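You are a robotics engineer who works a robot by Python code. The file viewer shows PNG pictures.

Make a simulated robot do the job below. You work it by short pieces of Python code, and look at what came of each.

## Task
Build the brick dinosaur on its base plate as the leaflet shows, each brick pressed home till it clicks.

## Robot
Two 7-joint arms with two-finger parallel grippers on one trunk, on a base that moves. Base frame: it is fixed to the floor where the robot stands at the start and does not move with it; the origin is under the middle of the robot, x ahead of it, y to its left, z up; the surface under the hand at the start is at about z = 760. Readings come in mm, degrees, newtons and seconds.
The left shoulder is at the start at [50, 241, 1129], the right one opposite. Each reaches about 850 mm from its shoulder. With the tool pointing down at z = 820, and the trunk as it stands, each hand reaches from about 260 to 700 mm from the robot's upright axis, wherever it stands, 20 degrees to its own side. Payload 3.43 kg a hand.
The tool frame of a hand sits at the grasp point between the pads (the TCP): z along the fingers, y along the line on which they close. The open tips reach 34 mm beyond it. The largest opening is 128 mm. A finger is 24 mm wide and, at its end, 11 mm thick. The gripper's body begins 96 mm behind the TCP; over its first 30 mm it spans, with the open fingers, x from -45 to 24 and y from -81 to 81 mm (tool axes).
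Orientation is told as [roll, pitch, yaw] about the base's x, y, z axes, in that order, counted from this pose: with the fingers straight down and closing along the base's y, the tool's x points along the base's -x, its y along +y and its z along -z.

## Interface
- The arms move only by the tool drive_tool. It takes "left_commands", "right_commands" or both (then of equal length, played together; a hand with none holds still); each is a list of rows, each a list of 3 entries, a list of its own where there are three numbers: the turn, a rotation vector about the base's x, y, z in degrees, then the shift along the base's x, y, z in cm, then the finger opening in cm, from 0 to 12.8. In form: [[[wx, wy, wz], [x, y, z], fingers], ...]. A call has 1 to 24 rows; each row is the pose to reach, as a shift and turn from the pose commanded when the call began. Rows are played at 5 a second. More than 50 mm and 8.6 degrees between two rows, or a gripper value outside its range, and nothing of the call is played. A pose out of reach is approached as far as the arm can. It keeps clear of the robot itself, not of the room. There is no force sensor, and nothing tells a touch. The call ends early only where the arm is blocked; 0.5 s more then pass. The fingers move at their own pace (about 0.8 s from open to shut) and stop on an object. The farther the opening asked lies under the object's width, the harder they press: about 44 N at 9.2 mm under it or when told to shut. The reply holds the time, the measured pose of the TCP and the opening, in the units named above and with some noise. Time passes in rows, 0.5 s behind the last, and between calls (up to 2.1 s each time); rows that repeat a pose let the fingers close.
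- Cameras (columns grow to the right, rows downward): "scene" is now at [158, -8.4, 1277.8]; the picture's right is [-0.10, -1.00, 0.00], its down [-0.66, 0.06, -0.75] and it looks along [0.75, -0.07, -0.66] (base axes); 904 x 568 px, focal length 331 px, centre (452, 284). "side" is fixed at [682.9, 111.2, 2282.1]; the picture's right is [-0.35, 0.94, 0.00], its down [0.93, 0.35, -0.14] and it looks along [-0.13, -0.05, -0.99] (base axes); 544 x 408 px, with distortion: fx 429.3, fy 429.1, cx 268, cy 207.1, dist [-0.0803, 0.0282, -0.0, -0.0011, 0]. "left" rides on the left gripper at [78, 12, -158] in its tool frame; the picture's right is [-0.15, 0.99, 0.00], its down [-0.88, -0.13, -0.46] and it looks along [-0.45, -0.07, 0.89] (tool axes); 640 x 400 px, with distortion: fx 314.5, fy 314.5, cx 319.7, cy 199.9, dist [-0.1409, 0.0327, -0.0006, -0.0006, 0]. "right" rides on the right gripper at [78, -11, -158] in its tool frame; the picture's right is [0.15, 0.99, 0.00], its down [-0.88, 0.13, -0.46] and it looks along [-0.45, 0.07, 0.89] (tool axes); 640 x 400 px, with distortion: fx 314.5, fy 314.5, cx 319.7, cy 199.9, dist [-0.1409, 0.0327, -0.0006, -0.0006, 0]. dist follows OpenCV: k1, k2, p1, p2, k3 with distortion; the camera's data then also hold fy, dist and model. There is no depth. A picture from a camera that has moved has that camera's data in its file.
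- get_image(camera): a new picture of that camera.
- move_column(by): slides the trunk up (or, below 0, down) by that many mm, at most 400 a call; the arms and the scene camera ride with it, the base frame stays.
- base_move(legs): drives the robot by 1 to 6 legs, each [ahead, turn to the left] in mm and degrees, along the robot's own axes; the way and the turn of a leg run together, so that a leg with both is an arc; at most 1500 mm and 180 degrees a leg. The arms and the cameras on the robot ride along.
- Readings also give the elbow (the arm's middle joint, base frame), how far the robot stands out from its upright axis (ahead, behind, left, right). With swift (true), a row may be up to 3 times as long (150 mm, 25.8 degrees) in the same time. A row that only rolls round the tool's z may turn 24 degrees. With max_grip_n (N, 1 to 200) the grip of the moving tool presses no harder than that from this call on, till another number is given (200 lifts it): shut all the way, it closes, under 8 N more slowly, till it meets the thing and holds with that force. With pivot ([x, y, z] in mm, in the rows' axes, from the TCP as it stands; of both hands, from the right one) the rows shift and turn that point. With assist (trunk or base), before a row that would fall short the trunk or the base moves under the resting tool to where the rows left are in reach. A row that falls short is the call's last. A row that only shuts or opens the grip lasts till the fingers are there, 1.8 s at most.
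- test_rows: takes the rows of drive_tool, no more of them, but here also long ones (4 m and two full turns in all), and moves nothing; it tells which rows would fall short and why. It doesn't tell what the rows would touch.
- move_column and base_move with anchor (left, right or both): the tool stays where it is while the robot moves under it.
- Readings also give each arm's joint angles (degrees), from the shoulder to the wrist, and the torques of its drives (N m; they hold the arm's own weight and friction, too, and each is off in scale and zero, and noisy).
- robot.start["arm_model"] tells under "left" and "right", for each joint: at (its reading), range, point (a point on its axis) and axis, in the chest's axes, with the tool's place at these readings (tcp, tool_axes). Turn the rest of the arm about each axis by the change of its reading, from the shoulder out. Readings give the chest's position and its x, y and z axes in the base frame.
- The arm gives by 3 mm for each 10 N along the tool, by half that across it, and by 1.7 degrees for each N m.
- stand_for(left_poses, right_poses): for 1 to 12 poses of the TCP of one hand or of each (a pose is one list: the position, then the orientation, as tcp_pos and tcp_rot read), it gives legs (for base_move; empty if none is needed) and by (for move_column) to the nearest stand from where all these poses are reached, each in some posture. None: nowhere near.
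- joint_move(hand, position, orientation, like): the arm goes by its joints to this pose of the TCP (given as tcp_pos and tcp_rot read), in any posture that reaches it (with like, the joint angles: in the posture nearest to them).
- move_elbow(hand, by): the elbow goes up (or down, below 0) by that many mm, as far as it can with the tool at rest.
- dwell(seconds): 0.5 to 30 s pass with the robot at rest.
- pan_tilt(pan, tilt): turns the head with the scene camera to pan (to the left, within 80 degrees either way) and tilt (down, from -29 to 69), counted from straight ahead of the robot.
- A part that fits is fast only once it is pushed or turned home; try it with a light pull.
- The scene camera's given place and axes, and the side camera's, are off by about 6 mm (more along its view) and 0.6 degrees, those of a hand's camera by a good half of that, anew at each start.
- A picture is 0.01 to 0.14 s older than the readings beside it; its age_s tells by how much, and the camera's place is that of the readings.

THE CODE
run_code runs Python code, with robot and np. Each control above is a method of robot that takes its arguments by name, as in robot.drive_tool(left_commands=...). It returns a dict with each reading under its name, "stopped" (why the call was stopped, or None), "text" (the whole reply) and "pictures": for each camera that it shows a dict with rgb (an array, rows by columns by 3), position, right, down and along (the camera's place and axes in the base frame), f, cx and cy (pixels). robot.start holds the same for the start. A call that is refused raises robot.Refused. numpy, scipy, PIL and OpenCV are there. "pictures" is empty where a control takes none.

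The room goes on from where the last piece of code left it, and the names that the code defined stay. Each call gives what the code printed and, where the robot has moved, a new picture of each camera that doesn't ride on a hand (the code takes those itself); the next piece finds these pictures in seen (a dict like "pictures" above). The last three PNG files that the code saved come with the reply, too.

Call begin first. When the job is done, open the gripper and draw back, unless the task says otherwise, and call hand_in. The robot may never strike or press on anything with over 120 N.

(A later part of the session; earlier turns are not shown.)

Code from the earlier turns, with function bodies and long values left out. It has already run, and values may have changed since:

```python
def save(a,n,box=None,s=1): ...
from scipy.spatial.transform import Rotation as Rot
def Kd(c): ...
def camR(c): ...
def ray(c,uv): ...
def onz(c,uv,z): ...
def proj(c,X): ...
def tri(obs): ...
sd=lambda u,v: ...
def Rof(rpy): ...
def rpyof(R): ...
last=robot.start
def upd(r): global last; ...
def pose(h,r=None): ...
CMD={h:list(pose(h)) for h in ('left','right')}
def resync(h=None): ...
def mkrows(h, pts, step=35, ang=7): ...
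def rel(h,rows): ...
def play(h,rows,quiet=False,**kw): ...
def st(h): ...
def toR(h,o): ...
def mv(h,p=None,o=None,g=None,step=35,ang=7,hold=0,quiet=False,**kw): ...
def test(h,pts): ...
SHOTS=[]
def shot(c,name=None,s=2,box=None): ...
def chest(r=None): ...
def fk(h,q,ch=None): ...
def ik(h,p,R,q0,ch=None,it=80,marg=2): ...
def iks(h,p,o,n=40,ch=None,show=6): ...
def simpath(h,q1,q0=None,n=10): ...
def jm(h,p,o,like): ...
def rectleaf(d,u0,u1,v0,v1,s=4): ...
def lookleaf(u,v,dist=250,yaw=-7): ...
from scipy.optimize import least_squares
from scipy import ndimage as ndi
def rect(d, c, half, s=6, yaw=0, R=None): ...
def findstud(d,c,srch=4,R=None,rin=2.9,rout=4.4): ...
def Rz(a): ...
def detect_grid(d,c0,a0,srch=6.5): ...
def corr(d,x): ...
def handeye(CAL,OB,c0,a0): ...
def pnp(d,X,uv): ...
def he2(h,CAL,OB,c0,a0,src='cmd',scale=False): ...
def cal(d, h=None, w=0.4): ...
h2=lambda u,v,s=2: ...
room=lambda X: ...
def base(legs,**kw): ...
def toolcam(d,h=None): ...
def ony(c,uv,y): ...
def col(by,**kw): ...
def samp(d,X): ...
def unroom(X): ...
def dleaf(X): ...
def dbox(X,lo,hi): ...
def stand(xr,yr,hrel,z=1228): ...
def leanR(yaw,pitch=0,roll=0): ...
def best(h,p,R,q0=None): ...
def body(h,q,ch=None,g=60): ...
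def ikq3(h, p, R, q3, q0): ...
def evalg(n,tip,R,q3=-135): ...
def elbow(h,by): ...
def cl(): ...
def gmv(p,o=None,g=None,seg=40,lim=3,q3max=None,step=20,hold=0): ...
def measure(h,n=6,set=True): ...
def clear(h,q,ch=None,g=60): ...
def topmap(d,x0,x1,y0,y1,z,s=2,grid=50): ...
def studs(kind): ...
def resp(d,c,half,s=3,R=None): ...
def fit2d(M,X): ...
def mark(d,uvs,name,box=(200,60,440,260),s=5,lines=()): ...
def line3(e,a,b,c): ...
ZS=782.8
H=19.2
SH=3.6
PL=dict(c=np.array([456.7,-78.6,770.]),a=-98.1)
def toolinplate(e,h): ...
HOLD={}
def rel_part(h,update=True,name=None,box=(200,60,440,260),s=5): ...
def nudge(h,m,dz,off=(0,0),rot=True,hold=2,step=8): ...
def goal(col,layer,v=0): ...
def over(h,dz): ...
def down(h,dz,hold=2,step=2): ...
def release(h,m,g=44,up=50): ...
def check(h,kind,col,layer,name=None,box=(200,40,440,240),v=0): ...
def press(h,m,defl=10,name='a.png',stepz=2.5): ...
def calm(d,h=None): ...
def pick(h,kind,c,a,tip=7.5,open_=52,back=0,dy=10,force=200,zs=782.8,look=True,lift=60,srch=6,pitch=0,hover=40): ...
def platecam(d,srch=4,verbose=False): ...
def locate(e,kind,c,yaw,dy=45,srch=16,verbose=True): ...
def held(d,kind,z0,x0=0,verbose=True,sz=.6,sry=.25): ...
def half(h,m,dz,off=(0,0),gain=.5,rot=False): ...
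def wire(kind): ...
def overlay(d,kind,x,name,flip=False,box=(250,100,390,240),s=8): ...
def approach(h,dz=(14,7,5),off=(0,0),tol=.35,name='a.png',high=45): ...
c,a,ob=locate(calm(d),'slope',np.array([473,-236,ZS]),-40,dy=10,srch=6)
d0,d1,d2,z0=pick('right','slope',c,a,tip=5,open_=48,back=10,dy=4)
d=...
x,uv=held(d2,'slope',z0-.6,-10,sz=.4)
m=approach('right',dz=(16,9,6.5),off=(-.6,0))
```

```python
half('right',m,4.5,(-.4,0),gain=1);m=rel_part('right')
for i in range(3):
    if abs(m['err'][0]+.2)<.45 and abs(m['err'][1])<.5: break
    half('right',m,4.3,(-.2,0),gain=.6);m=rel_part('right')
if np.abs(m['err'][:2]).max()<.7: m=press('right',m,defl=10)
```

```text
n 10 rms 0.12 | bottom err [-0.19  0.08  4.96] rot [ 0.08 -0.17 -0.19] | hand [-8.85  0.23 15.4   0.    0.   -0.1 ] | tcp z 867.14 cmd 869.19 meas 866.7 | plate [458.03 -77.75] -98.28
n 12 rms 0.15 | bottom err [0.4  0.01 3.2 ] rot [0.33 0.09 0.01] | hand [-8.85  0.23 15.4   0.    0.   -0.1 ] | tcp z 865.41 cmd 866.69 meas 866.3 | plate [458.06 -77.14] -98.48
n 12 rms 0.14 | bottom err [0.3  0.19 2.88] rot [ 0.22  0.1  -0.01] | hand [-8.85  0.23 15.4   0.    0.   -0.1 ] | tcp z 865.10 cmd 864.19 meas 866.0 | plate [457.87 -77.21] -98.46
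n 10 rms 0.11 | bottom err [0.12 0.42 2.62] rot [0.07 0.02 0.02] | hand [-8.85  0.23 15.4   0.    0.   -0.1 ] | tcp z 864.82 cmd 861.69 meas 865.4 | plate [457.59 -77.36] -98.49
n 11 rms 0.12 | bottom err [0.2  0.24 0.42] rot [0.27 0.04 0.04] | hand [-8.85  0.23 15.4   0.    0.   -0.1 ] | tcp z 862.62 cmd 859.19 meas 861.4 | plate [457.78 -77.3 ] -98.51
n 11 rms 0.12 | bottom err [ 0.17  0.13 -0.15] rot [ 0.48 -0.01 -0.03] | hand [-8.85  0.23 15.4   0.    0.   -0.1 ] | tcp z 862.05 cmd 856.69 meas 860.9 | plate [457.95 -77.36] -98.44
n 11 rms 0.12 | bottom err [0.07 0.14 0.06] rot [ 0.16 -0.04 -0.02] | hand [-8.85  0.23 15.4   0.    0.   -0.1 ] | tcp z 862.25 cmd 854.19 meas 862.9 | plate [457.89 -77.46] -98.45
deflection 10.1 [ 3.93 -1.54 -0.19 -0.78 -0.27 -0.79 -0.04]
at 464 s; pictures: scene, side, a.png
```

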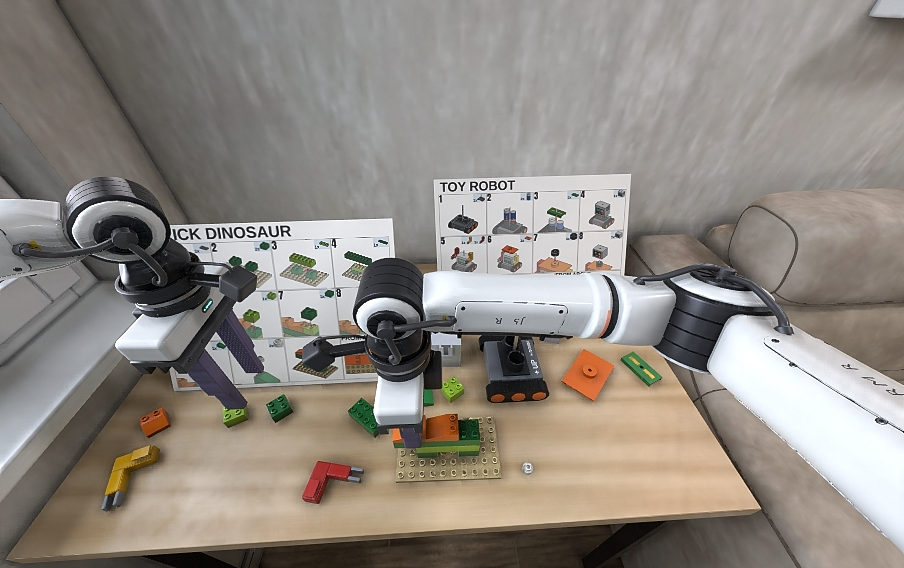

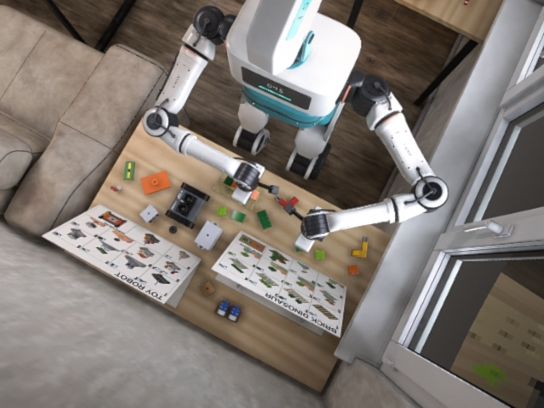

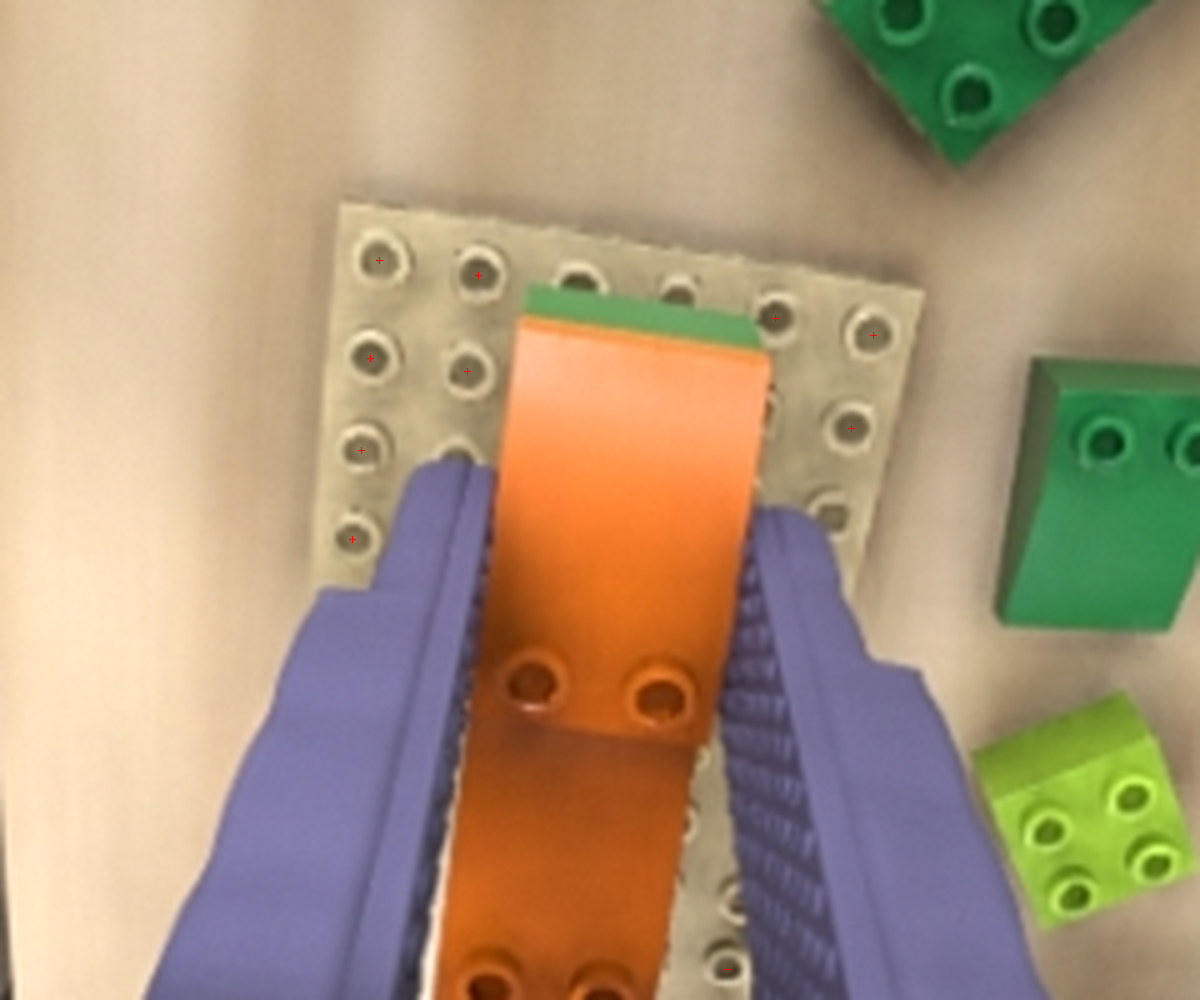

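```python
release('right',m);check('right','slope',2,3,'b.png')
mv('right',(440,-100,960),quiet=True);mv('right',(420,-330,960),(0,0,-70))
e=calm([s_ for s_ in SHOTS if s_['cam']=='left' and abs(s_['cmd']['left'][0][1]-245)<1][0])
cL,aL,_=locate(e,2,onz(e,h2(461,345),ZS)[0],110,dy=30,srch=8)
cG,aG,_=locate(e,2,onz(e,h2(457,171),ZS)[0],130,dy=30,srch=8)
for c,a in((cL,aL),(cG,aG)):
    q=ik('left',np.r_[c[:2],801],leanR(a),last['left_joint angles']);print(q,clear('left',q,g=48))
    q=ik('left',np.r_[c[:2],861],leanR(a),last['left_joint angles']);print(q,clear('left',q,g=48))
```

```text
check n 16 studs 2 offset [-0.23  0.21  0.  ] yaw 0.20 view slope [-0.4  -0.06]
right t 470.9 [ 421.1 -328.7  958. ] [ -0.1   0.1 -69.8] err [ 1.1  1.3 -2. ] grip 43.4 q [ 79.2  67.3 -73.7 125.1 -89.6  97.7 -57.9]
locate 2 score 0.63 3 [581.67 273.52 782.8 ] yaw 107.55 scale 1.002 err 0.06
locate 2 score 0.68 4 [577.24 200.09 782.8 ] yaw 118.71 scale 1.001 err 0.10
[  86.8    55.52 -110.86   92.17  -92.92   66.6   -29.84] {'leaf': (12, 'finger'), 'wall': (335, 'body'), 'sill': (117, 'body'), 'win': (59, 'elbow'), 'batt': (258, 'body'), 'handle': (36, 'elbow')}
[  93.36   58.2  -108.62   96.15  -89.91   74.13  -29.79] {'leaf': (42, 'finger'), 'wall': (335, 'body'), 'sill': (134, 'body'), 'win': (51, 'elbow'), 'batt': (279, 'body'), 'handle': (21, 'elbow')}
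[  86.39   46.93 -110.24   94.2   -94.44   67.39   -7.67] {'leaf': (10, 'finger'), 'wall': (334, 'body'), 'sill': (179, 'body'), 'win': (88, 'elbow'), 'batt': (227, 'body'), 'handle': (58, 'elbow')}
[  92.9    49.31 -108.04   98.17  -90.37   74.04   -7.66] {'leaf': (40, 'finger'), 'wall': (334, 'body'), 'sill': (191, 'body'), 'win': (80, 'elbow'), 'batt': (250, 'finger'), 'handle': (37, 'elbow')}
at 471 s; pictures: scene, side, b.png
```

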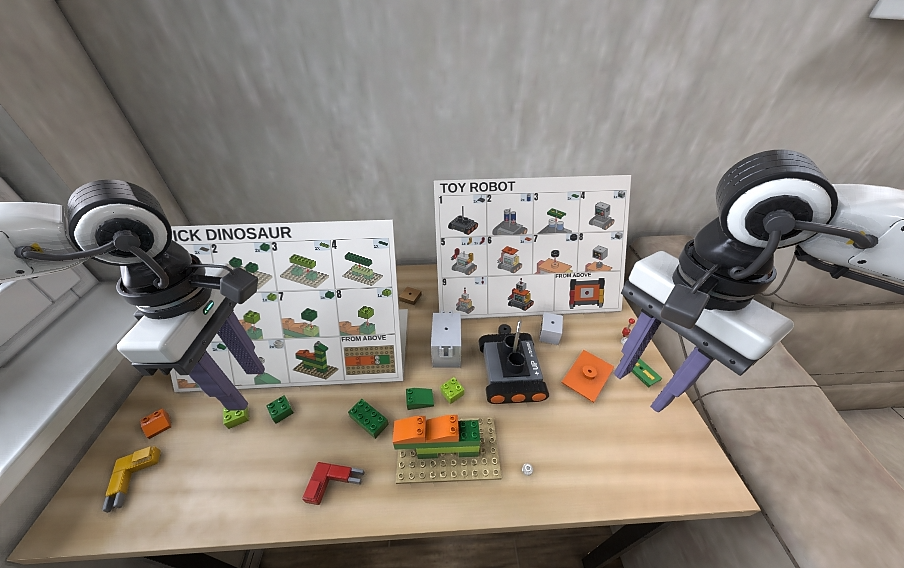

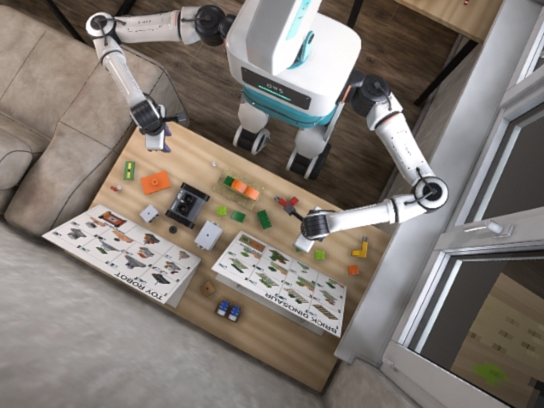

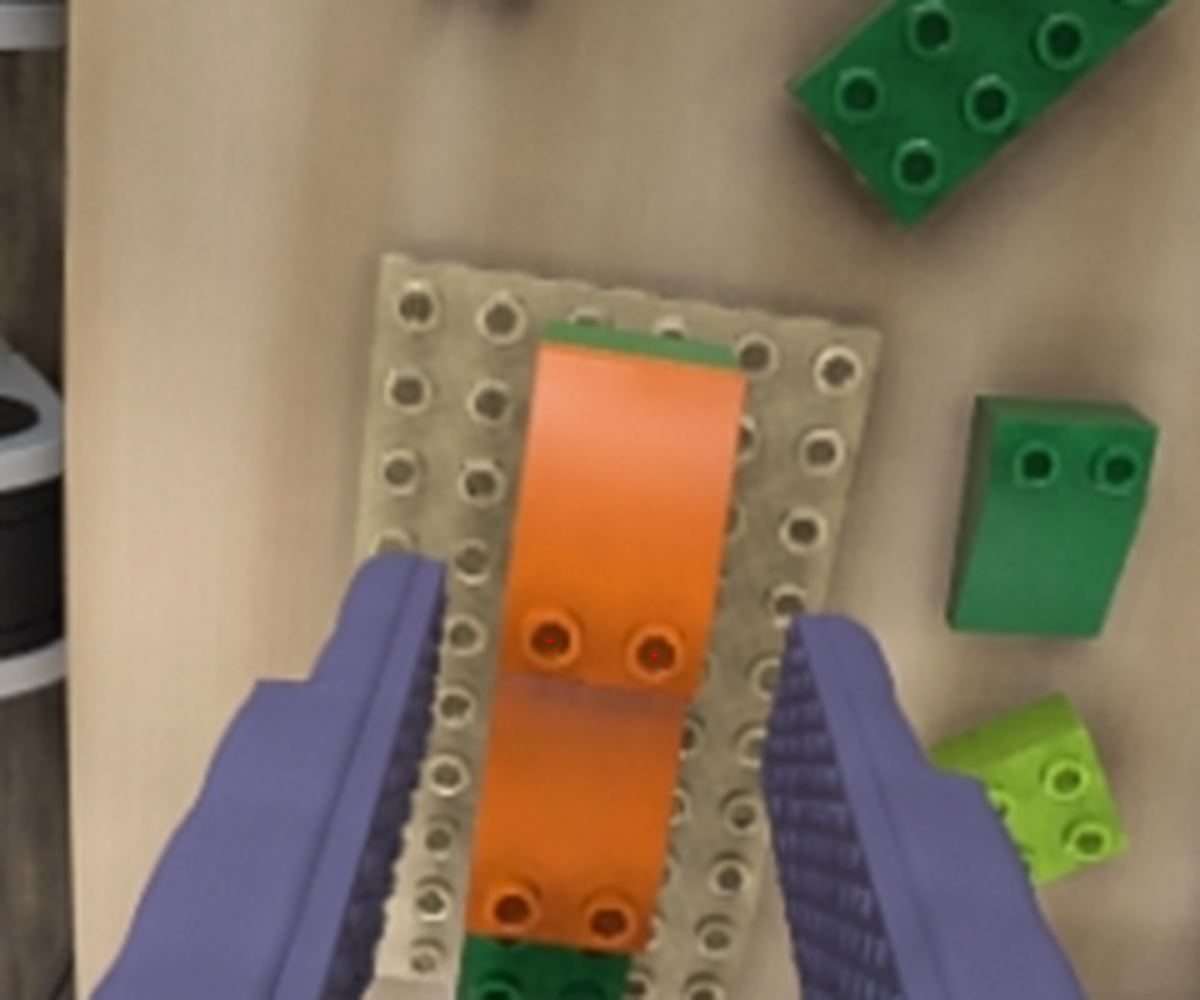

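```python
gmv(np.r_[cL[:2],870],leanR(aL),g=46,seg=60,step=35)
d0,d1,d2,z0=pick('left',2,cL,aL,tip=6,open_=46,dy=4);print(z0)
for d in (d0,d1,d2): x,uv=held(d,2,z0,0,sz=10)
x,uv=held(d2,2,z0-.7,0,sz=.5);overlay(d2,2,x,'b.png')
HOLD['left']=dict(kind=2,z0=x[2],x0=x[0],rel=180,goal=goal(6.5,3),sz=.4)
gmv((540,180,930),leanR(90),seg=60,step=35)
m=approach('left',dz=(32,25),off=(2,0),tol=.6,high=55)
```

```text
left t 473.9 [582.1 271.6 868.5] [  0.1   0.  107.5] err [ 0.43 -1.92 -1.5 ] grip 45.6 q [  93.1   58.1 -106.9   96.   -89.7   75.7  -29.9]
{'leaf': (45, 'finger'), 'wall': (333, 'body'), 'sill': (140, 'body'), 'win': (51, 'elbow'), 'batt': (280, 'body'), 'handle': (21, 'elbow')}
locate 2 score 0.58 4 [580.36 273.21 782.8 ] yaw 107.47 scale 1.004 err 0.17
at [0.04 0.79 0.9 ] [ 0.83 -1.72 -1.  ] [ 2.57 -0.93 -0.8 ] [ 1.44 -1.33 -0.8 ]
left t 478.2 [580.4 274.  800.9] [  0.    0.  107.4] err [ 1.85 -0.4   0.1 ] grip 30.3 q [  86.    55.5 -110.3   92.1  -93.3   66.7  -30. ]
17.800000000000068
held 3 3 [ 1.87  0.17 13.29  0.01 -0.02  0.02] rms px 0.05 planar [-0.01  0.04 17.8 ] 0.27
held 3 3 [ 2.04  0.32 12.3  -0.03 -0.05  0.23] rms px 0.13 planar [-0.    0.22 17.8 ] 0.0
held 4 4 [ 1.25  0.28 14.15  0.09 -0.09  0.27] rms px 0.16 planar [-0.   0.2 17.8] 0.0
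held 4 4 [ 0.3   0.12 16.38  0.11 -0.19  0.25] rms px 0.23 planar [ 0.27  0.23 17.1 ] 0.0
left t 482.0 [540.9 179.  929.9] [ 0.2  0.  89.9] err [ 0.9 -1.  -0.1] grip 30.3 q [ 100.1   51.4 -104.5  108.5  -85.9   82.   -29.2]
{'leaf': (118, 'finger'), 'wall': (364, 'body'), 'sill': (249, 'elbow'), 'win': (73, 'elbow'), 'batt': (294, 'body'), 'handle': (21, 'elbow')}
n 15 rms 0.09 | bottom err [ 2.63  0.85 31.94] rot [ 0.08 -0.08  0.45] | hand [ 0.54  0.14 16.34  0.06 -0.07  0.24] | tcp z 895.08 cmd 895.18 meas 896.7 | plate [457.54 -77.26] -98.97
n 13 rms 0.10 | bottom err [ 2.7  -0.63 24.89] rot [ 0.17  0.13 -0.05] | hand [ 0.54  0.14 16.34  0.06 -0.05  0.25] | tcp z 888.03 cmd 888.23 meas 889.2 | plate [458.26 -76.65] -98.92
n 13 rms 0.07 | bottom err [ 1.27  0.36 24.74] rot [ 0.26 -0.1  -0.04] | hand [ 0.54  0.14 16.35  0.06 -0.06  0.25] | tcp z 887.89 cmd 888.35 meas 888.8 | plate [457.47 -77.6 ] -98.94
n 15 rms 0.13 | bottom err [ 2.6   0.54 24.62] rot [ 0.1   0.09 -0.1 ] | hand [ 0.54  0.14 16.34  0.06 -0.07  0.26] | tcp z 887.76 cmd 888.61 meas 889.4 | plate [457.21 -76.62] -98.89
at 488 s; pictures: scene, side, b.png, a.png
```

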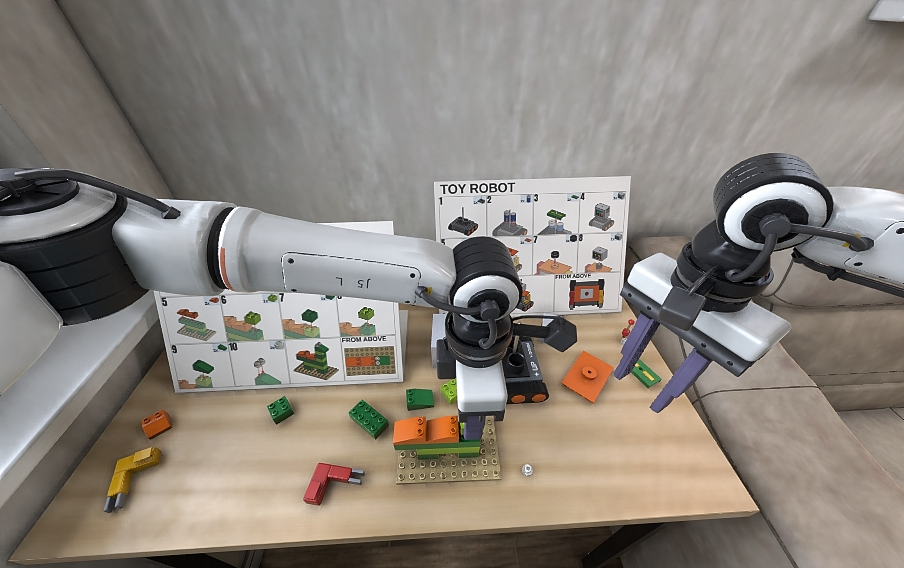

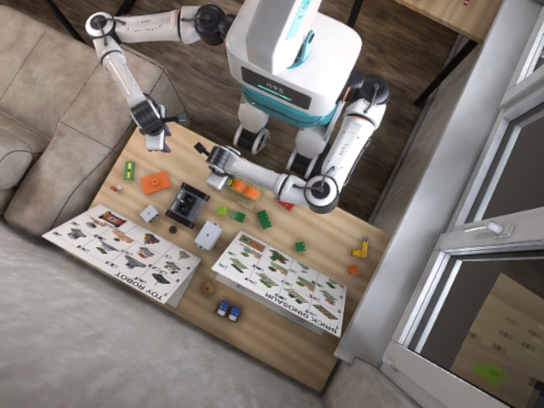

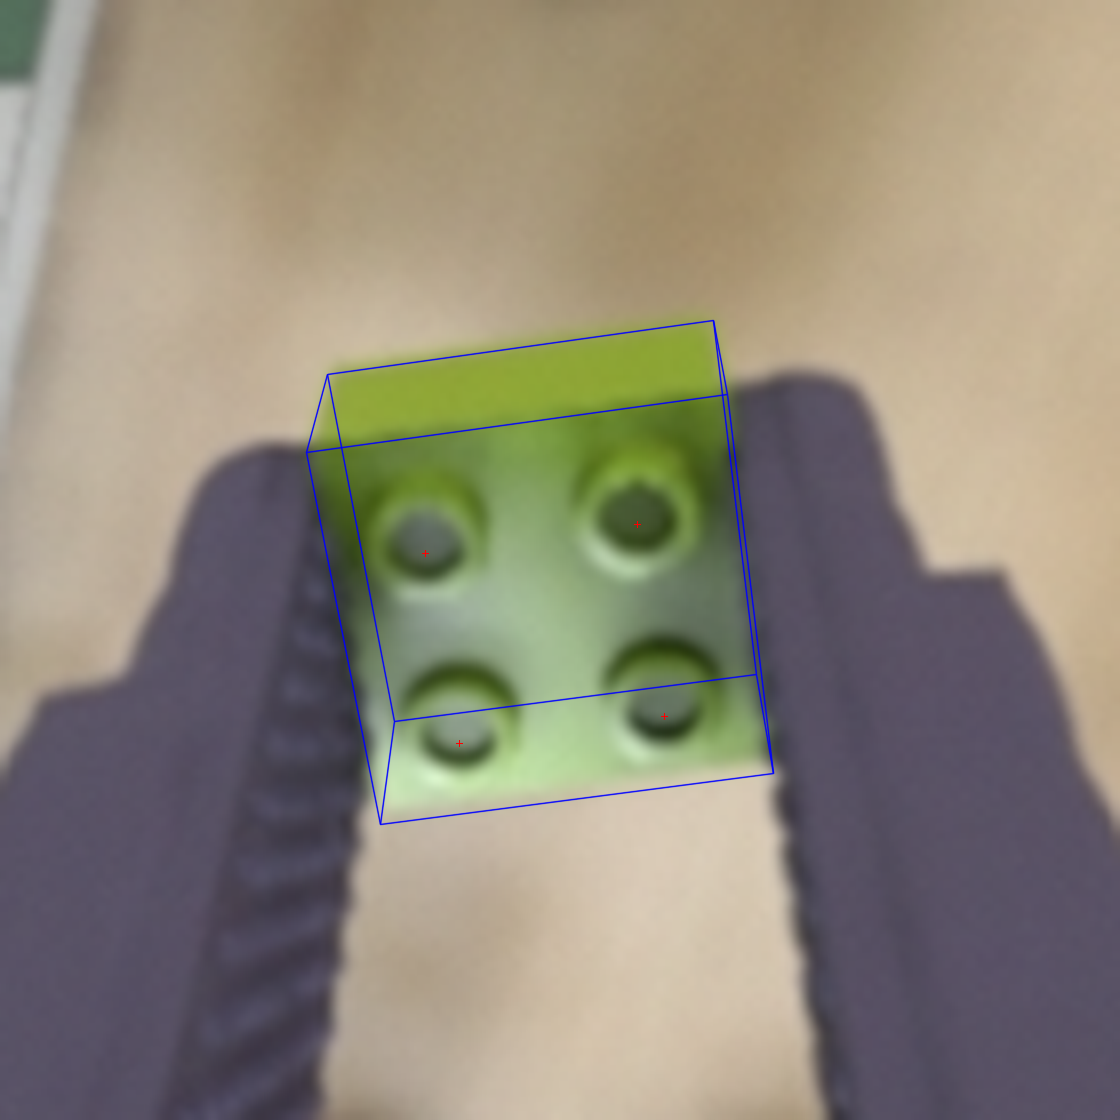

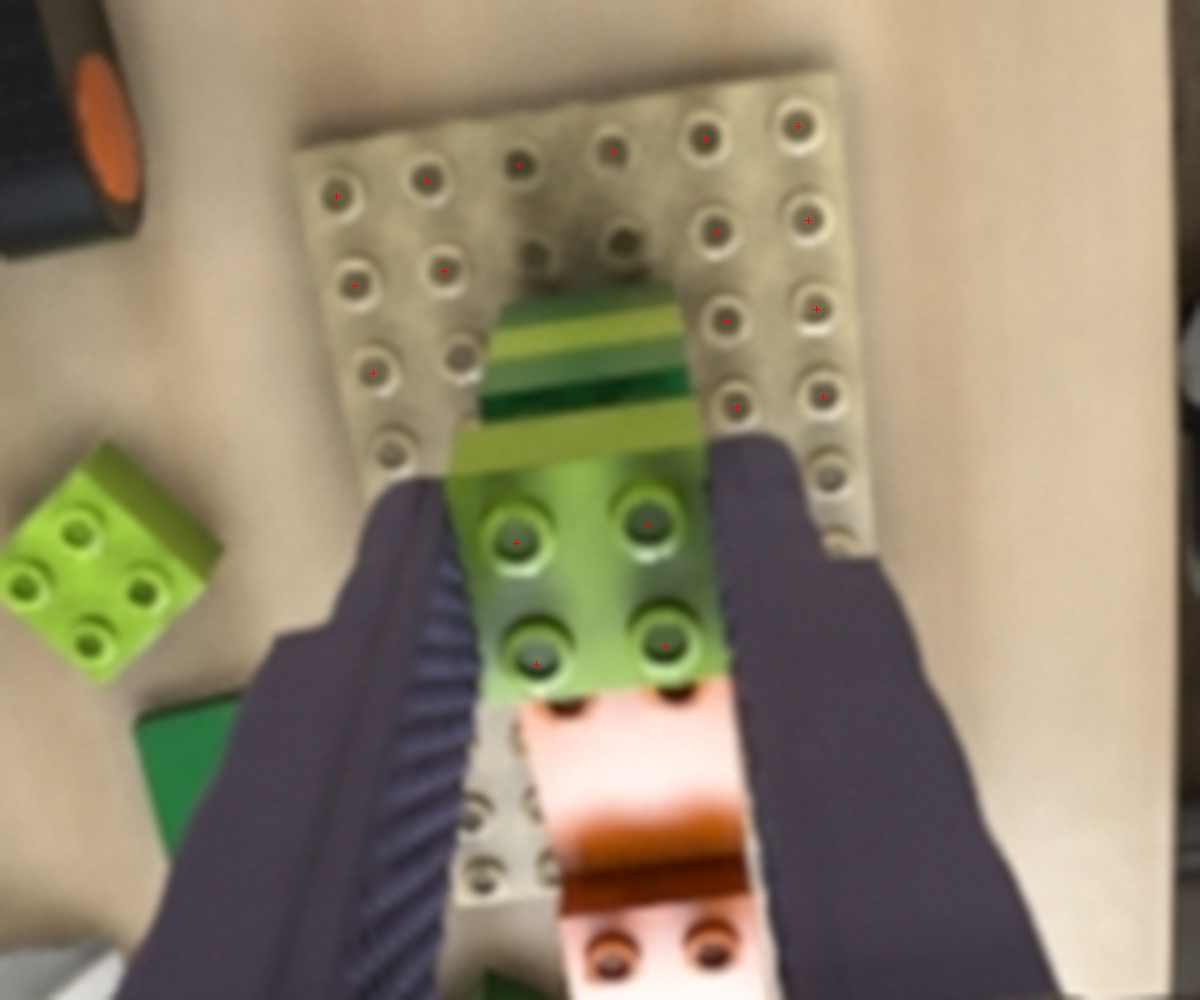

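```python
def edgefit(d,edges,x0,z0,sz=.5,sry=.2,verbose=True,w=2.5):
    tc=toolcam(d);im=d['rgb'].astype(np.float32);x=np.array(x0,float)
    tf=lambda X,x:np.array(X,float)@Rot.from_rotvec(x[3:],degrees=True).as_matrix().T+x[:3]
    for it in range(3):
        ob=[]
        for a,b in edges:
            a,b=np.array(a,float),np.array(b,float);L=np.linalg.norm(b-a);ns=3 if L>22 else 1
            for k in range(ns):
                ts=(np.linspace(0,1,8)+k)/ns*.7+.15;X=a+(b-a)*ts[:,None];uv=proj(tc,tf(X,x));t=uv[-1]-uv[0];t/=np.linalg.norm(t);n=np.array([-t[1],t[0]])
                ss=np.arange(-w-1,w+1.01,.125);Pp=(uv[:,None]+ss[None,:,None]*n).astype(np.float32)
                pr=np.stack([ndi.map_coordinates(im[...,c],[Pp[...,1],Pp[...,0]],order=3,prefilter=False) for c in range(3)],-1).mean(0)
                g=np.linalg.norm(np.gradient(pr,axis=0),axis=1)*8;g[np.abs(ss)>w]=0;i=g.argmax()
                if g[i]<5: continue
                ww=np.clip(g-g[i]*.7,0,None)*(np.abs(ss-ss[i])<1.3);s0=(ww*ss).sum()/ww.sum()
                ob.append((X.mean(0),n,proj(tc,tf(X.mean(0),x))[0]+s0*n))
        X=np.array([o[0] for o in ob]);N=np.array([o[1] for o in ob]);U=np.array([o[2] for o in ob])
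        res=lambda x:np.r_[((proj(tc,tf(X,x))-U)*N).sum(1)/.25,(x[2]-z0)/sz,x[3]/.2,x[4]/sry,(x[1]-.2)/.25,x[5]/.7]
        s=least_squares(res,x,loss='soft_l1');x=s.x
    if verbose: print('edgefit',x,'res',(s.fun[:-5]*.25).round(1))
    return x
W=15.9
E22=[((W,-W,SH+H),(W,W,SH+H)),((W,-W,SH),(W,W,SH)),((-W,-W,SH),(-W,W,SH)),((W,-W,SH),(W,-W,SH+H)),((W,W,SH),(W,W,SH+H))]
for d in (d2,m['d']):
    edgefit(d,E22,[.8,.2,17,0,0,0],17.1,sz=10);x=edgefit(d,E22,[.8,.2,17,0,0,0],17.1)
overlay(m['d'],2,x,'b.png')
# check of the method on the first leg, whose seated pose was known (z about 19.4)
edgefit(SHOTS[69],E22,[-.5,.2,19.5,0,0,0],19.4,sz=10);edgefit(SHOTS[69],E22,[-.5,.2,19.5,0,0,0],19.4,sz=.1);
```

```text
edgefit [-0.54  0.09 20.24  0.   -0.09  0.27] res [-0.  -0.1 -0.1  0.1  0.3 -0.   0.  -0.1 -0.  -0.   0.1]
edgefit [-0.25  0.14 19.48 -0.   -0.08  0.22] res [-0.1 -0.2 -0.2  0.1  0.2 -0.1  0.2  0.1  0.1 -0.1  0.2]
edgefit [ 2.92  1.33  9.73 -0.06  0.    1.  ] res [-0.1  0.1  0.1  0.1 -0.5  0.3  2.2 -0.1 -0.4 -0.1 -0. ]
edgefit [ 1.15  0.66 15.29 -0.05  0.08  1.21] res [ 0.   0.2  0.3 -0.1 -0.6  0.2  0.6 -1.5 -1.8  0.1 -1.3]
edgefit [-2.1   0.29 22.97 -0.    0.29  0.  ] res [ 0.2  0.3  0.3 -0.3 -0.3 -0.1 -0.1  0.1  0.  -0.1  0.1]
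edgefit [-0.8   0.19 19.44  0.01  0.22  0.04] res [-0.   0.1  0.1 -0.4 -0.4 -0.2  0.7  0.9  0.8 -0.4  0.7]
at 488 s; pictures: b.png
```

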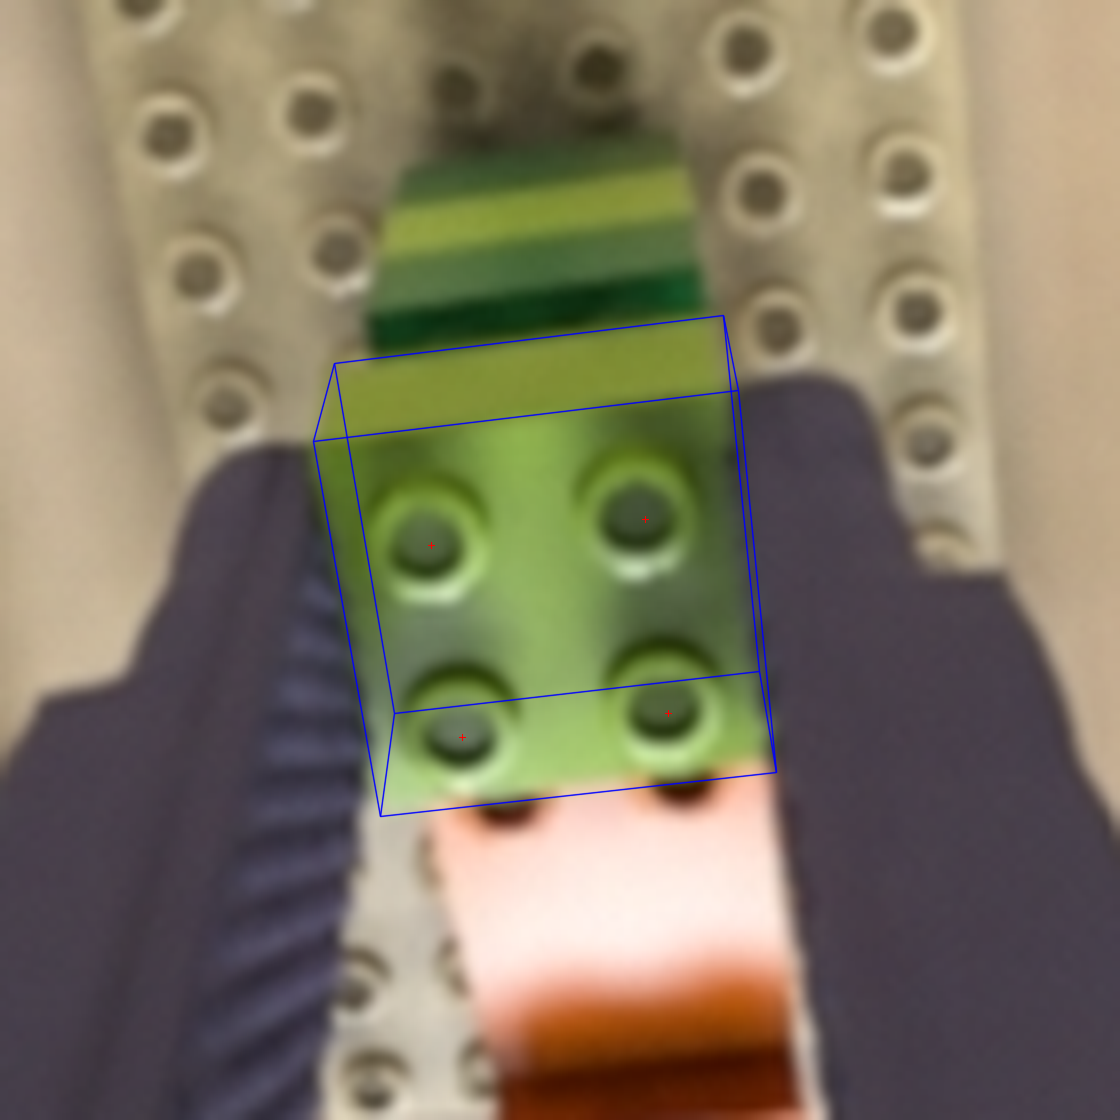

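```python
W=15.6
E22=[((W,-W,SH+H),(W,W,SH+H)),((W,-W,SH),(W,W,SH)),((-W,-W,SH),(-W,W,SH)),((W,-W,SH),(W,-W,SH+H)),((W,W,SH),(W,W,SH+H))]
edgefit(SHOTS[69],E22,[-.5,.2,19.5,0,0,0],19.4,sz=10)
x=edgefit(d2,E22,[.8,.2,17,0,0,0],17.1)
HOLD['left'].update(fixed=x,z0=x[2],x0=x[0])
m=rel_part('left');half('left',m,12,(1.3,0),gain=.8);m=rel_part('left')
half('left',m,5,(.6,0),gain=.8);m=rel_part('left',name='a.png')
for i in range(3):
    if abs(m['err'][0]-.2)<.45 and abs(m['err'][1])<.5: break
    half('left',m,4.6,(.2,0),gain=.55);m=rel_part('left',name='a.png')
if np.abs(m['err'][:2]).max()<.7: m=press('left',m,defl=10)
```

```text
edgefit [-0.72  0.16 19.81  0.01  0.21 -0.14] res [ 0.1  0.2  0.2 -0.2 -0.2 -0.1 -0.   0.1 -0.  -0.   0. ]
edgefit [ 0.74  0.2  17.27 -0.02 -0.15  0.58] res [-0.2 -0.2 -0.2  0.1  0.3  0.1  2.5 -0.1 -0.   0.  -0. ]
n 15 rms 0.13 | bottom err [ 2.75  0.44 23.68] rot [ 0.03  0.16 -0.42] | hand [ 0.74  0.2  17.27 -0.02 -0.15  0.58] | tcp z 887.75 cmd 888.61 meas 889.4 | plate [457.22 -76.63] -98.89
n 13 rms 0.11 | bottom err [ 1.5   0.29 12.56] rot [ 0.06  0.1  -0.36] | hand [ 0.74  0.2  17.27 -0.02 -0.15  0.58] | tcp z 876.62 cmd 876.92 meas 877.1 | plate [457.04 -76.7 ] -98.95
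n 14 rms 0.12 | bottom err [0.16 0.   4.12] rot [ 0.05  0.15 -0.38] | hand [ 0.74  0.2  17.27 -0.02 -0.15  0.58] | tcp z 868.18 cmd 869.36 meas 869.5 | plate [456.99 -77.31] -98.94
n 13 rms 0.11 | bottom err [0.07 0.23 2.83] rot [ 0.03  0.13 -0.26] | hand [ 0.74  0.2  17.27 -0.02 -0.15  0.58] | tcp z 866.90 cmd 866.86 meas 868.4 | plate [456.81 -77.38] -99.05
n 13 rms 0.10 | bottom err [0.04 0.17 2.4 ] rot [ 0.11  0.09 -0.27] | hand [ 0.74  0.2  17.27 -0.02 -0.15  0.58] | tcp z 866.46 cmd 864.36 meas 868.1 | plate [456.87 -77.42] -99.04
n 13 rms 0.11 | bottom err [0.05 0.19 1.99] rot [ 0.15  0.1  -0.28] | hand [ 0.74  0.2  17.27 -0.02 -0.15  0.58] | tcp z 866.06 cmd 861.86 meas 866.9 | plate [456.85 -77.41] -99.03
n 15 rms 0.11 | bottom err [ 0.09  0.15 -0.6 ] rot [ 0.22  0.13 -0.32] | hand [ 0.74  0.2  17.27 -0.02 -0.15  0.58] | tcp z 863.46 cmd 859.36 meas 865.1 | plate [456.88 -77.37] -98.99
n 14 rms 0.11 | bottom err [ 0.06  0.15 -0.67] rot [ 0.13  0.18 -0.31] | hand [ 0.74  0.2  17.27 -0.02 -0.15  0.58] | tcp z 863.39 cmd 856.86 meas 865.0 | plate [456.87 -77.39] -99.00
n 14 rms 0.10 | bottom err [ 0.27  0.01 -0.78] rot [ 0.2   0.46 -0.34] | hand [ 0.74  0.2  17.27 -0.02 -0.15  0.58] | tcp z 863.29 cmd 854.37 meas 865.0 | plate [457.04 -77.18] -98.97
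deflection 10.1 [ 5.79 -0.88  1.17 -1.38 -0.4  -1.    0.04]
at 495 s; pictures: scene, side, a.png
```

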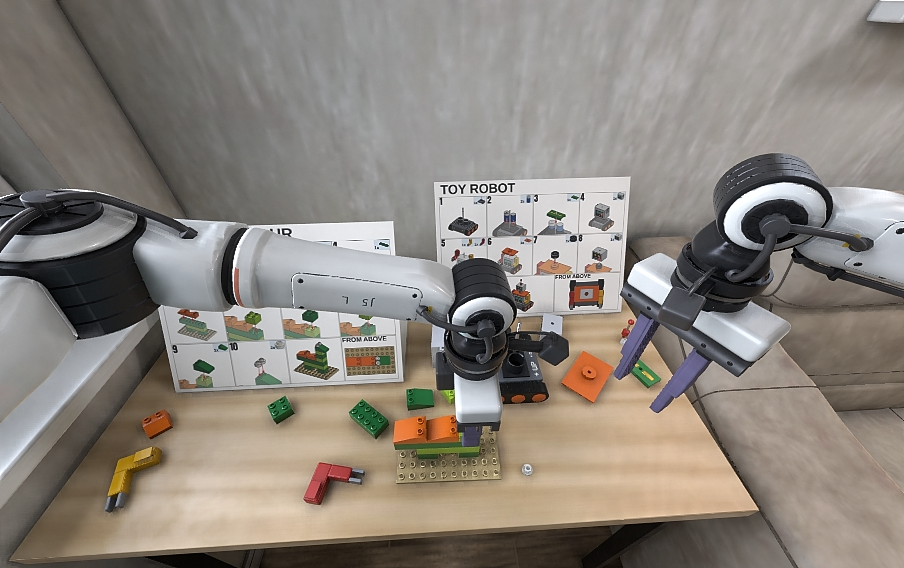

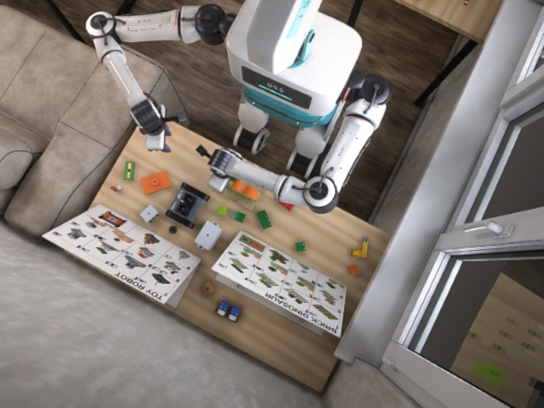

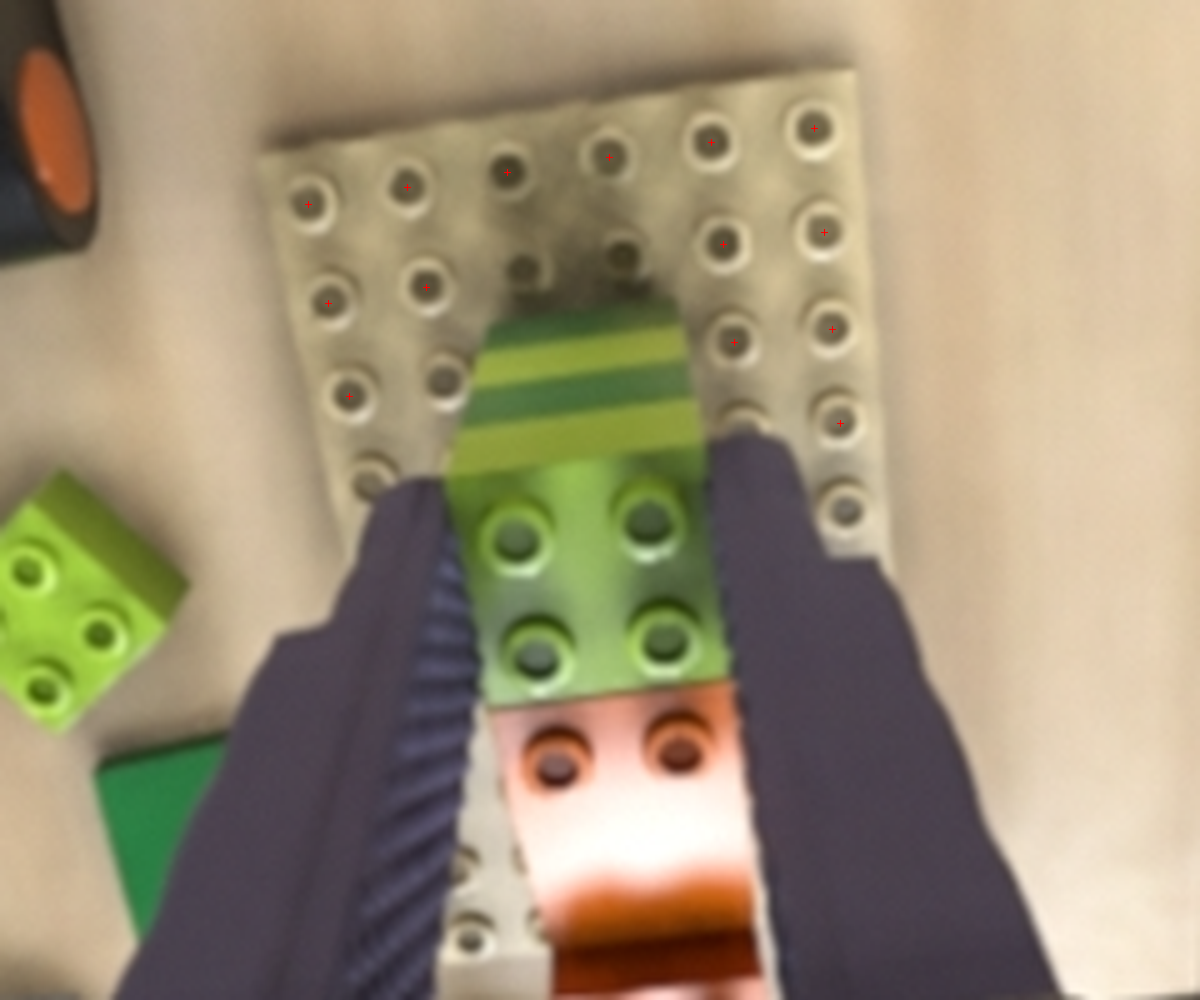

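```python
release('left',m);check('left',2,6.5,3)
gmv((500,60,940),leanR(95),seg=100,step=35)
gmv(np.r_[cG[:2],880],leanR(aG),g=45,seg=60,step=35)
d0,d1,d2,z0=pick('left',2,cG,aG,tip=6,open_=45,dy=4);print(z0)
x,uv=held(d2,2,z0-1,0,sz=.5);edgefit(d2,E22,x,z0-1,sz=10);x=edgefit(d2,E22,x,z0-1);overlay(d2,2,x,'b.png')
HOLD['left']=dict(kind=2,z0=x[2],x0=x[0],rel=180,goal=goal(6.5,4),fixed=x)
gmv((540,130,950),leanR(90),seg=60,step=35)
m=approach('left',dz=(16,8,5.3),tol=.45)
```

```text
check n 15 studs 4 offset [0.05 0.28 0.  ] yaw -0.08 view slope [ 0.34 -0.05]
left t 500.3 [502.6  58.8 941.4] [-0.1  0.2 94.8] err [ 2.6 -1.2  1.4] grip 44.3 q [ 100.6   33.5 -102.3  110.5  -84.    80.7   -4.7]
{'leaf': (126, 'finger'), 'wall': (386, 'body'), 'sill': (282, 'elbow'), 'win': (145, 'elbow'), 'batt': (296, 'finger'), 'handle': (90, 'elbow')}
left t 502.9 [576.5 199.6 880.1] [  0.1   0.2 118.8] err [-0.74 -0.49  0.1 ] grip 44.3 q [  95.8   49.4 -108.5   98.5  -88.1   75.4   -8. ]
{'leaf': (49, 'finger'), 'wall': (332, 'body'), 'sill': (199, 'body'), 'win': (79, 'elbow'), 'batt': (249, 'finger'), 'handle': (32, 'elbow')}
locate 2 score 0.40 2 [576.63 198.94 782.8 ] yaw 119.04 scale 1.015 err 0.11
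at [ 1.87  0.36 -0.8 ] [ 1.66 -3.69 -1.1 ] [ 1.63 -0.62 -1.1 ] [ 0.32 -1.89  0.9 ]
left t 507.8 [578.5 199.3 799.3] [  0.    0.1 118.8] err [ 2.63 -1.1  -0.47] grip 30.1 q [  86.6   46.7 -110.8   94.   -94.2   66.9   -7.6]
16.666666666666742
held 3 3 [-0.5   0.11 15.29  0.14 -0.11 -0.08] rms px 0.20 planar [-0.45  0.23 15.67] 0.0
edgefit [-0.58  0.18 16.9  -0.   -0.2   0.42] res [-0.1 -0.2 -0.2  0.3  0.4 -0.  -0.1  0.1 -0.   0.  -0. ]
edgefit [-0.34  0.22 16.28 -0.01 -0.19  0.4 ] res [-0.2 -0.3 -0.3  0.3  0.4 -0.1  0.   0.2  0.1 -0.1  0. ]
left t 511.5 [542.7 129.  948.6] [ 0.  -0.4 90.2] err [ 2.7 -1.  -1.4] grip 30.1 q [  99.9   43.2 -101.8  106.4  -84.5   83.4  -22.7]
{'leaf': (121, 'finger'), 'wall': (356, 'body'), 'sill': (266, 'elbow'), 'win': (103, 'elbow'), 'batt': (289, 'finger'), 'handle': (48, 'elbow')}
n 15 rms 0.08 | bottom err [ 0.71 -0.23 14.3 ] rot [-0.11 -0.07 -0.43] | hand [-0.34  0.22 16.28 -0.01 -0.19  0.4 ] | tcp z 896.58 cmd 898.28 meas 899.2 | plate [457.08 -76.56] -98.90
n 12 rms 0.10 | bottom err [ 0.1  -0.23  7.57] rot [-0.19 -0.07  0.09] | hand [-0.34  0.22 16.28 -0.01 -0.19  0.4 ] | tcp z 889.84 cmd 891.98 meas 891.1 | plate [457.36 -76.51] -98.99
n 14 rms 0.13 | bottom err [ 0.12 -0.09  6.09] rot [-0.17 -0.02  0.05] | hand [-0.34  0.22 16.28 -0.01 -0.19  0.4 ] | tcp z 888.36 cmd 889.71 meas 889.4 | plate [457.4  -76.43] -99.02
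at 516 s; pictures: scene, side, b.png, a.png
```

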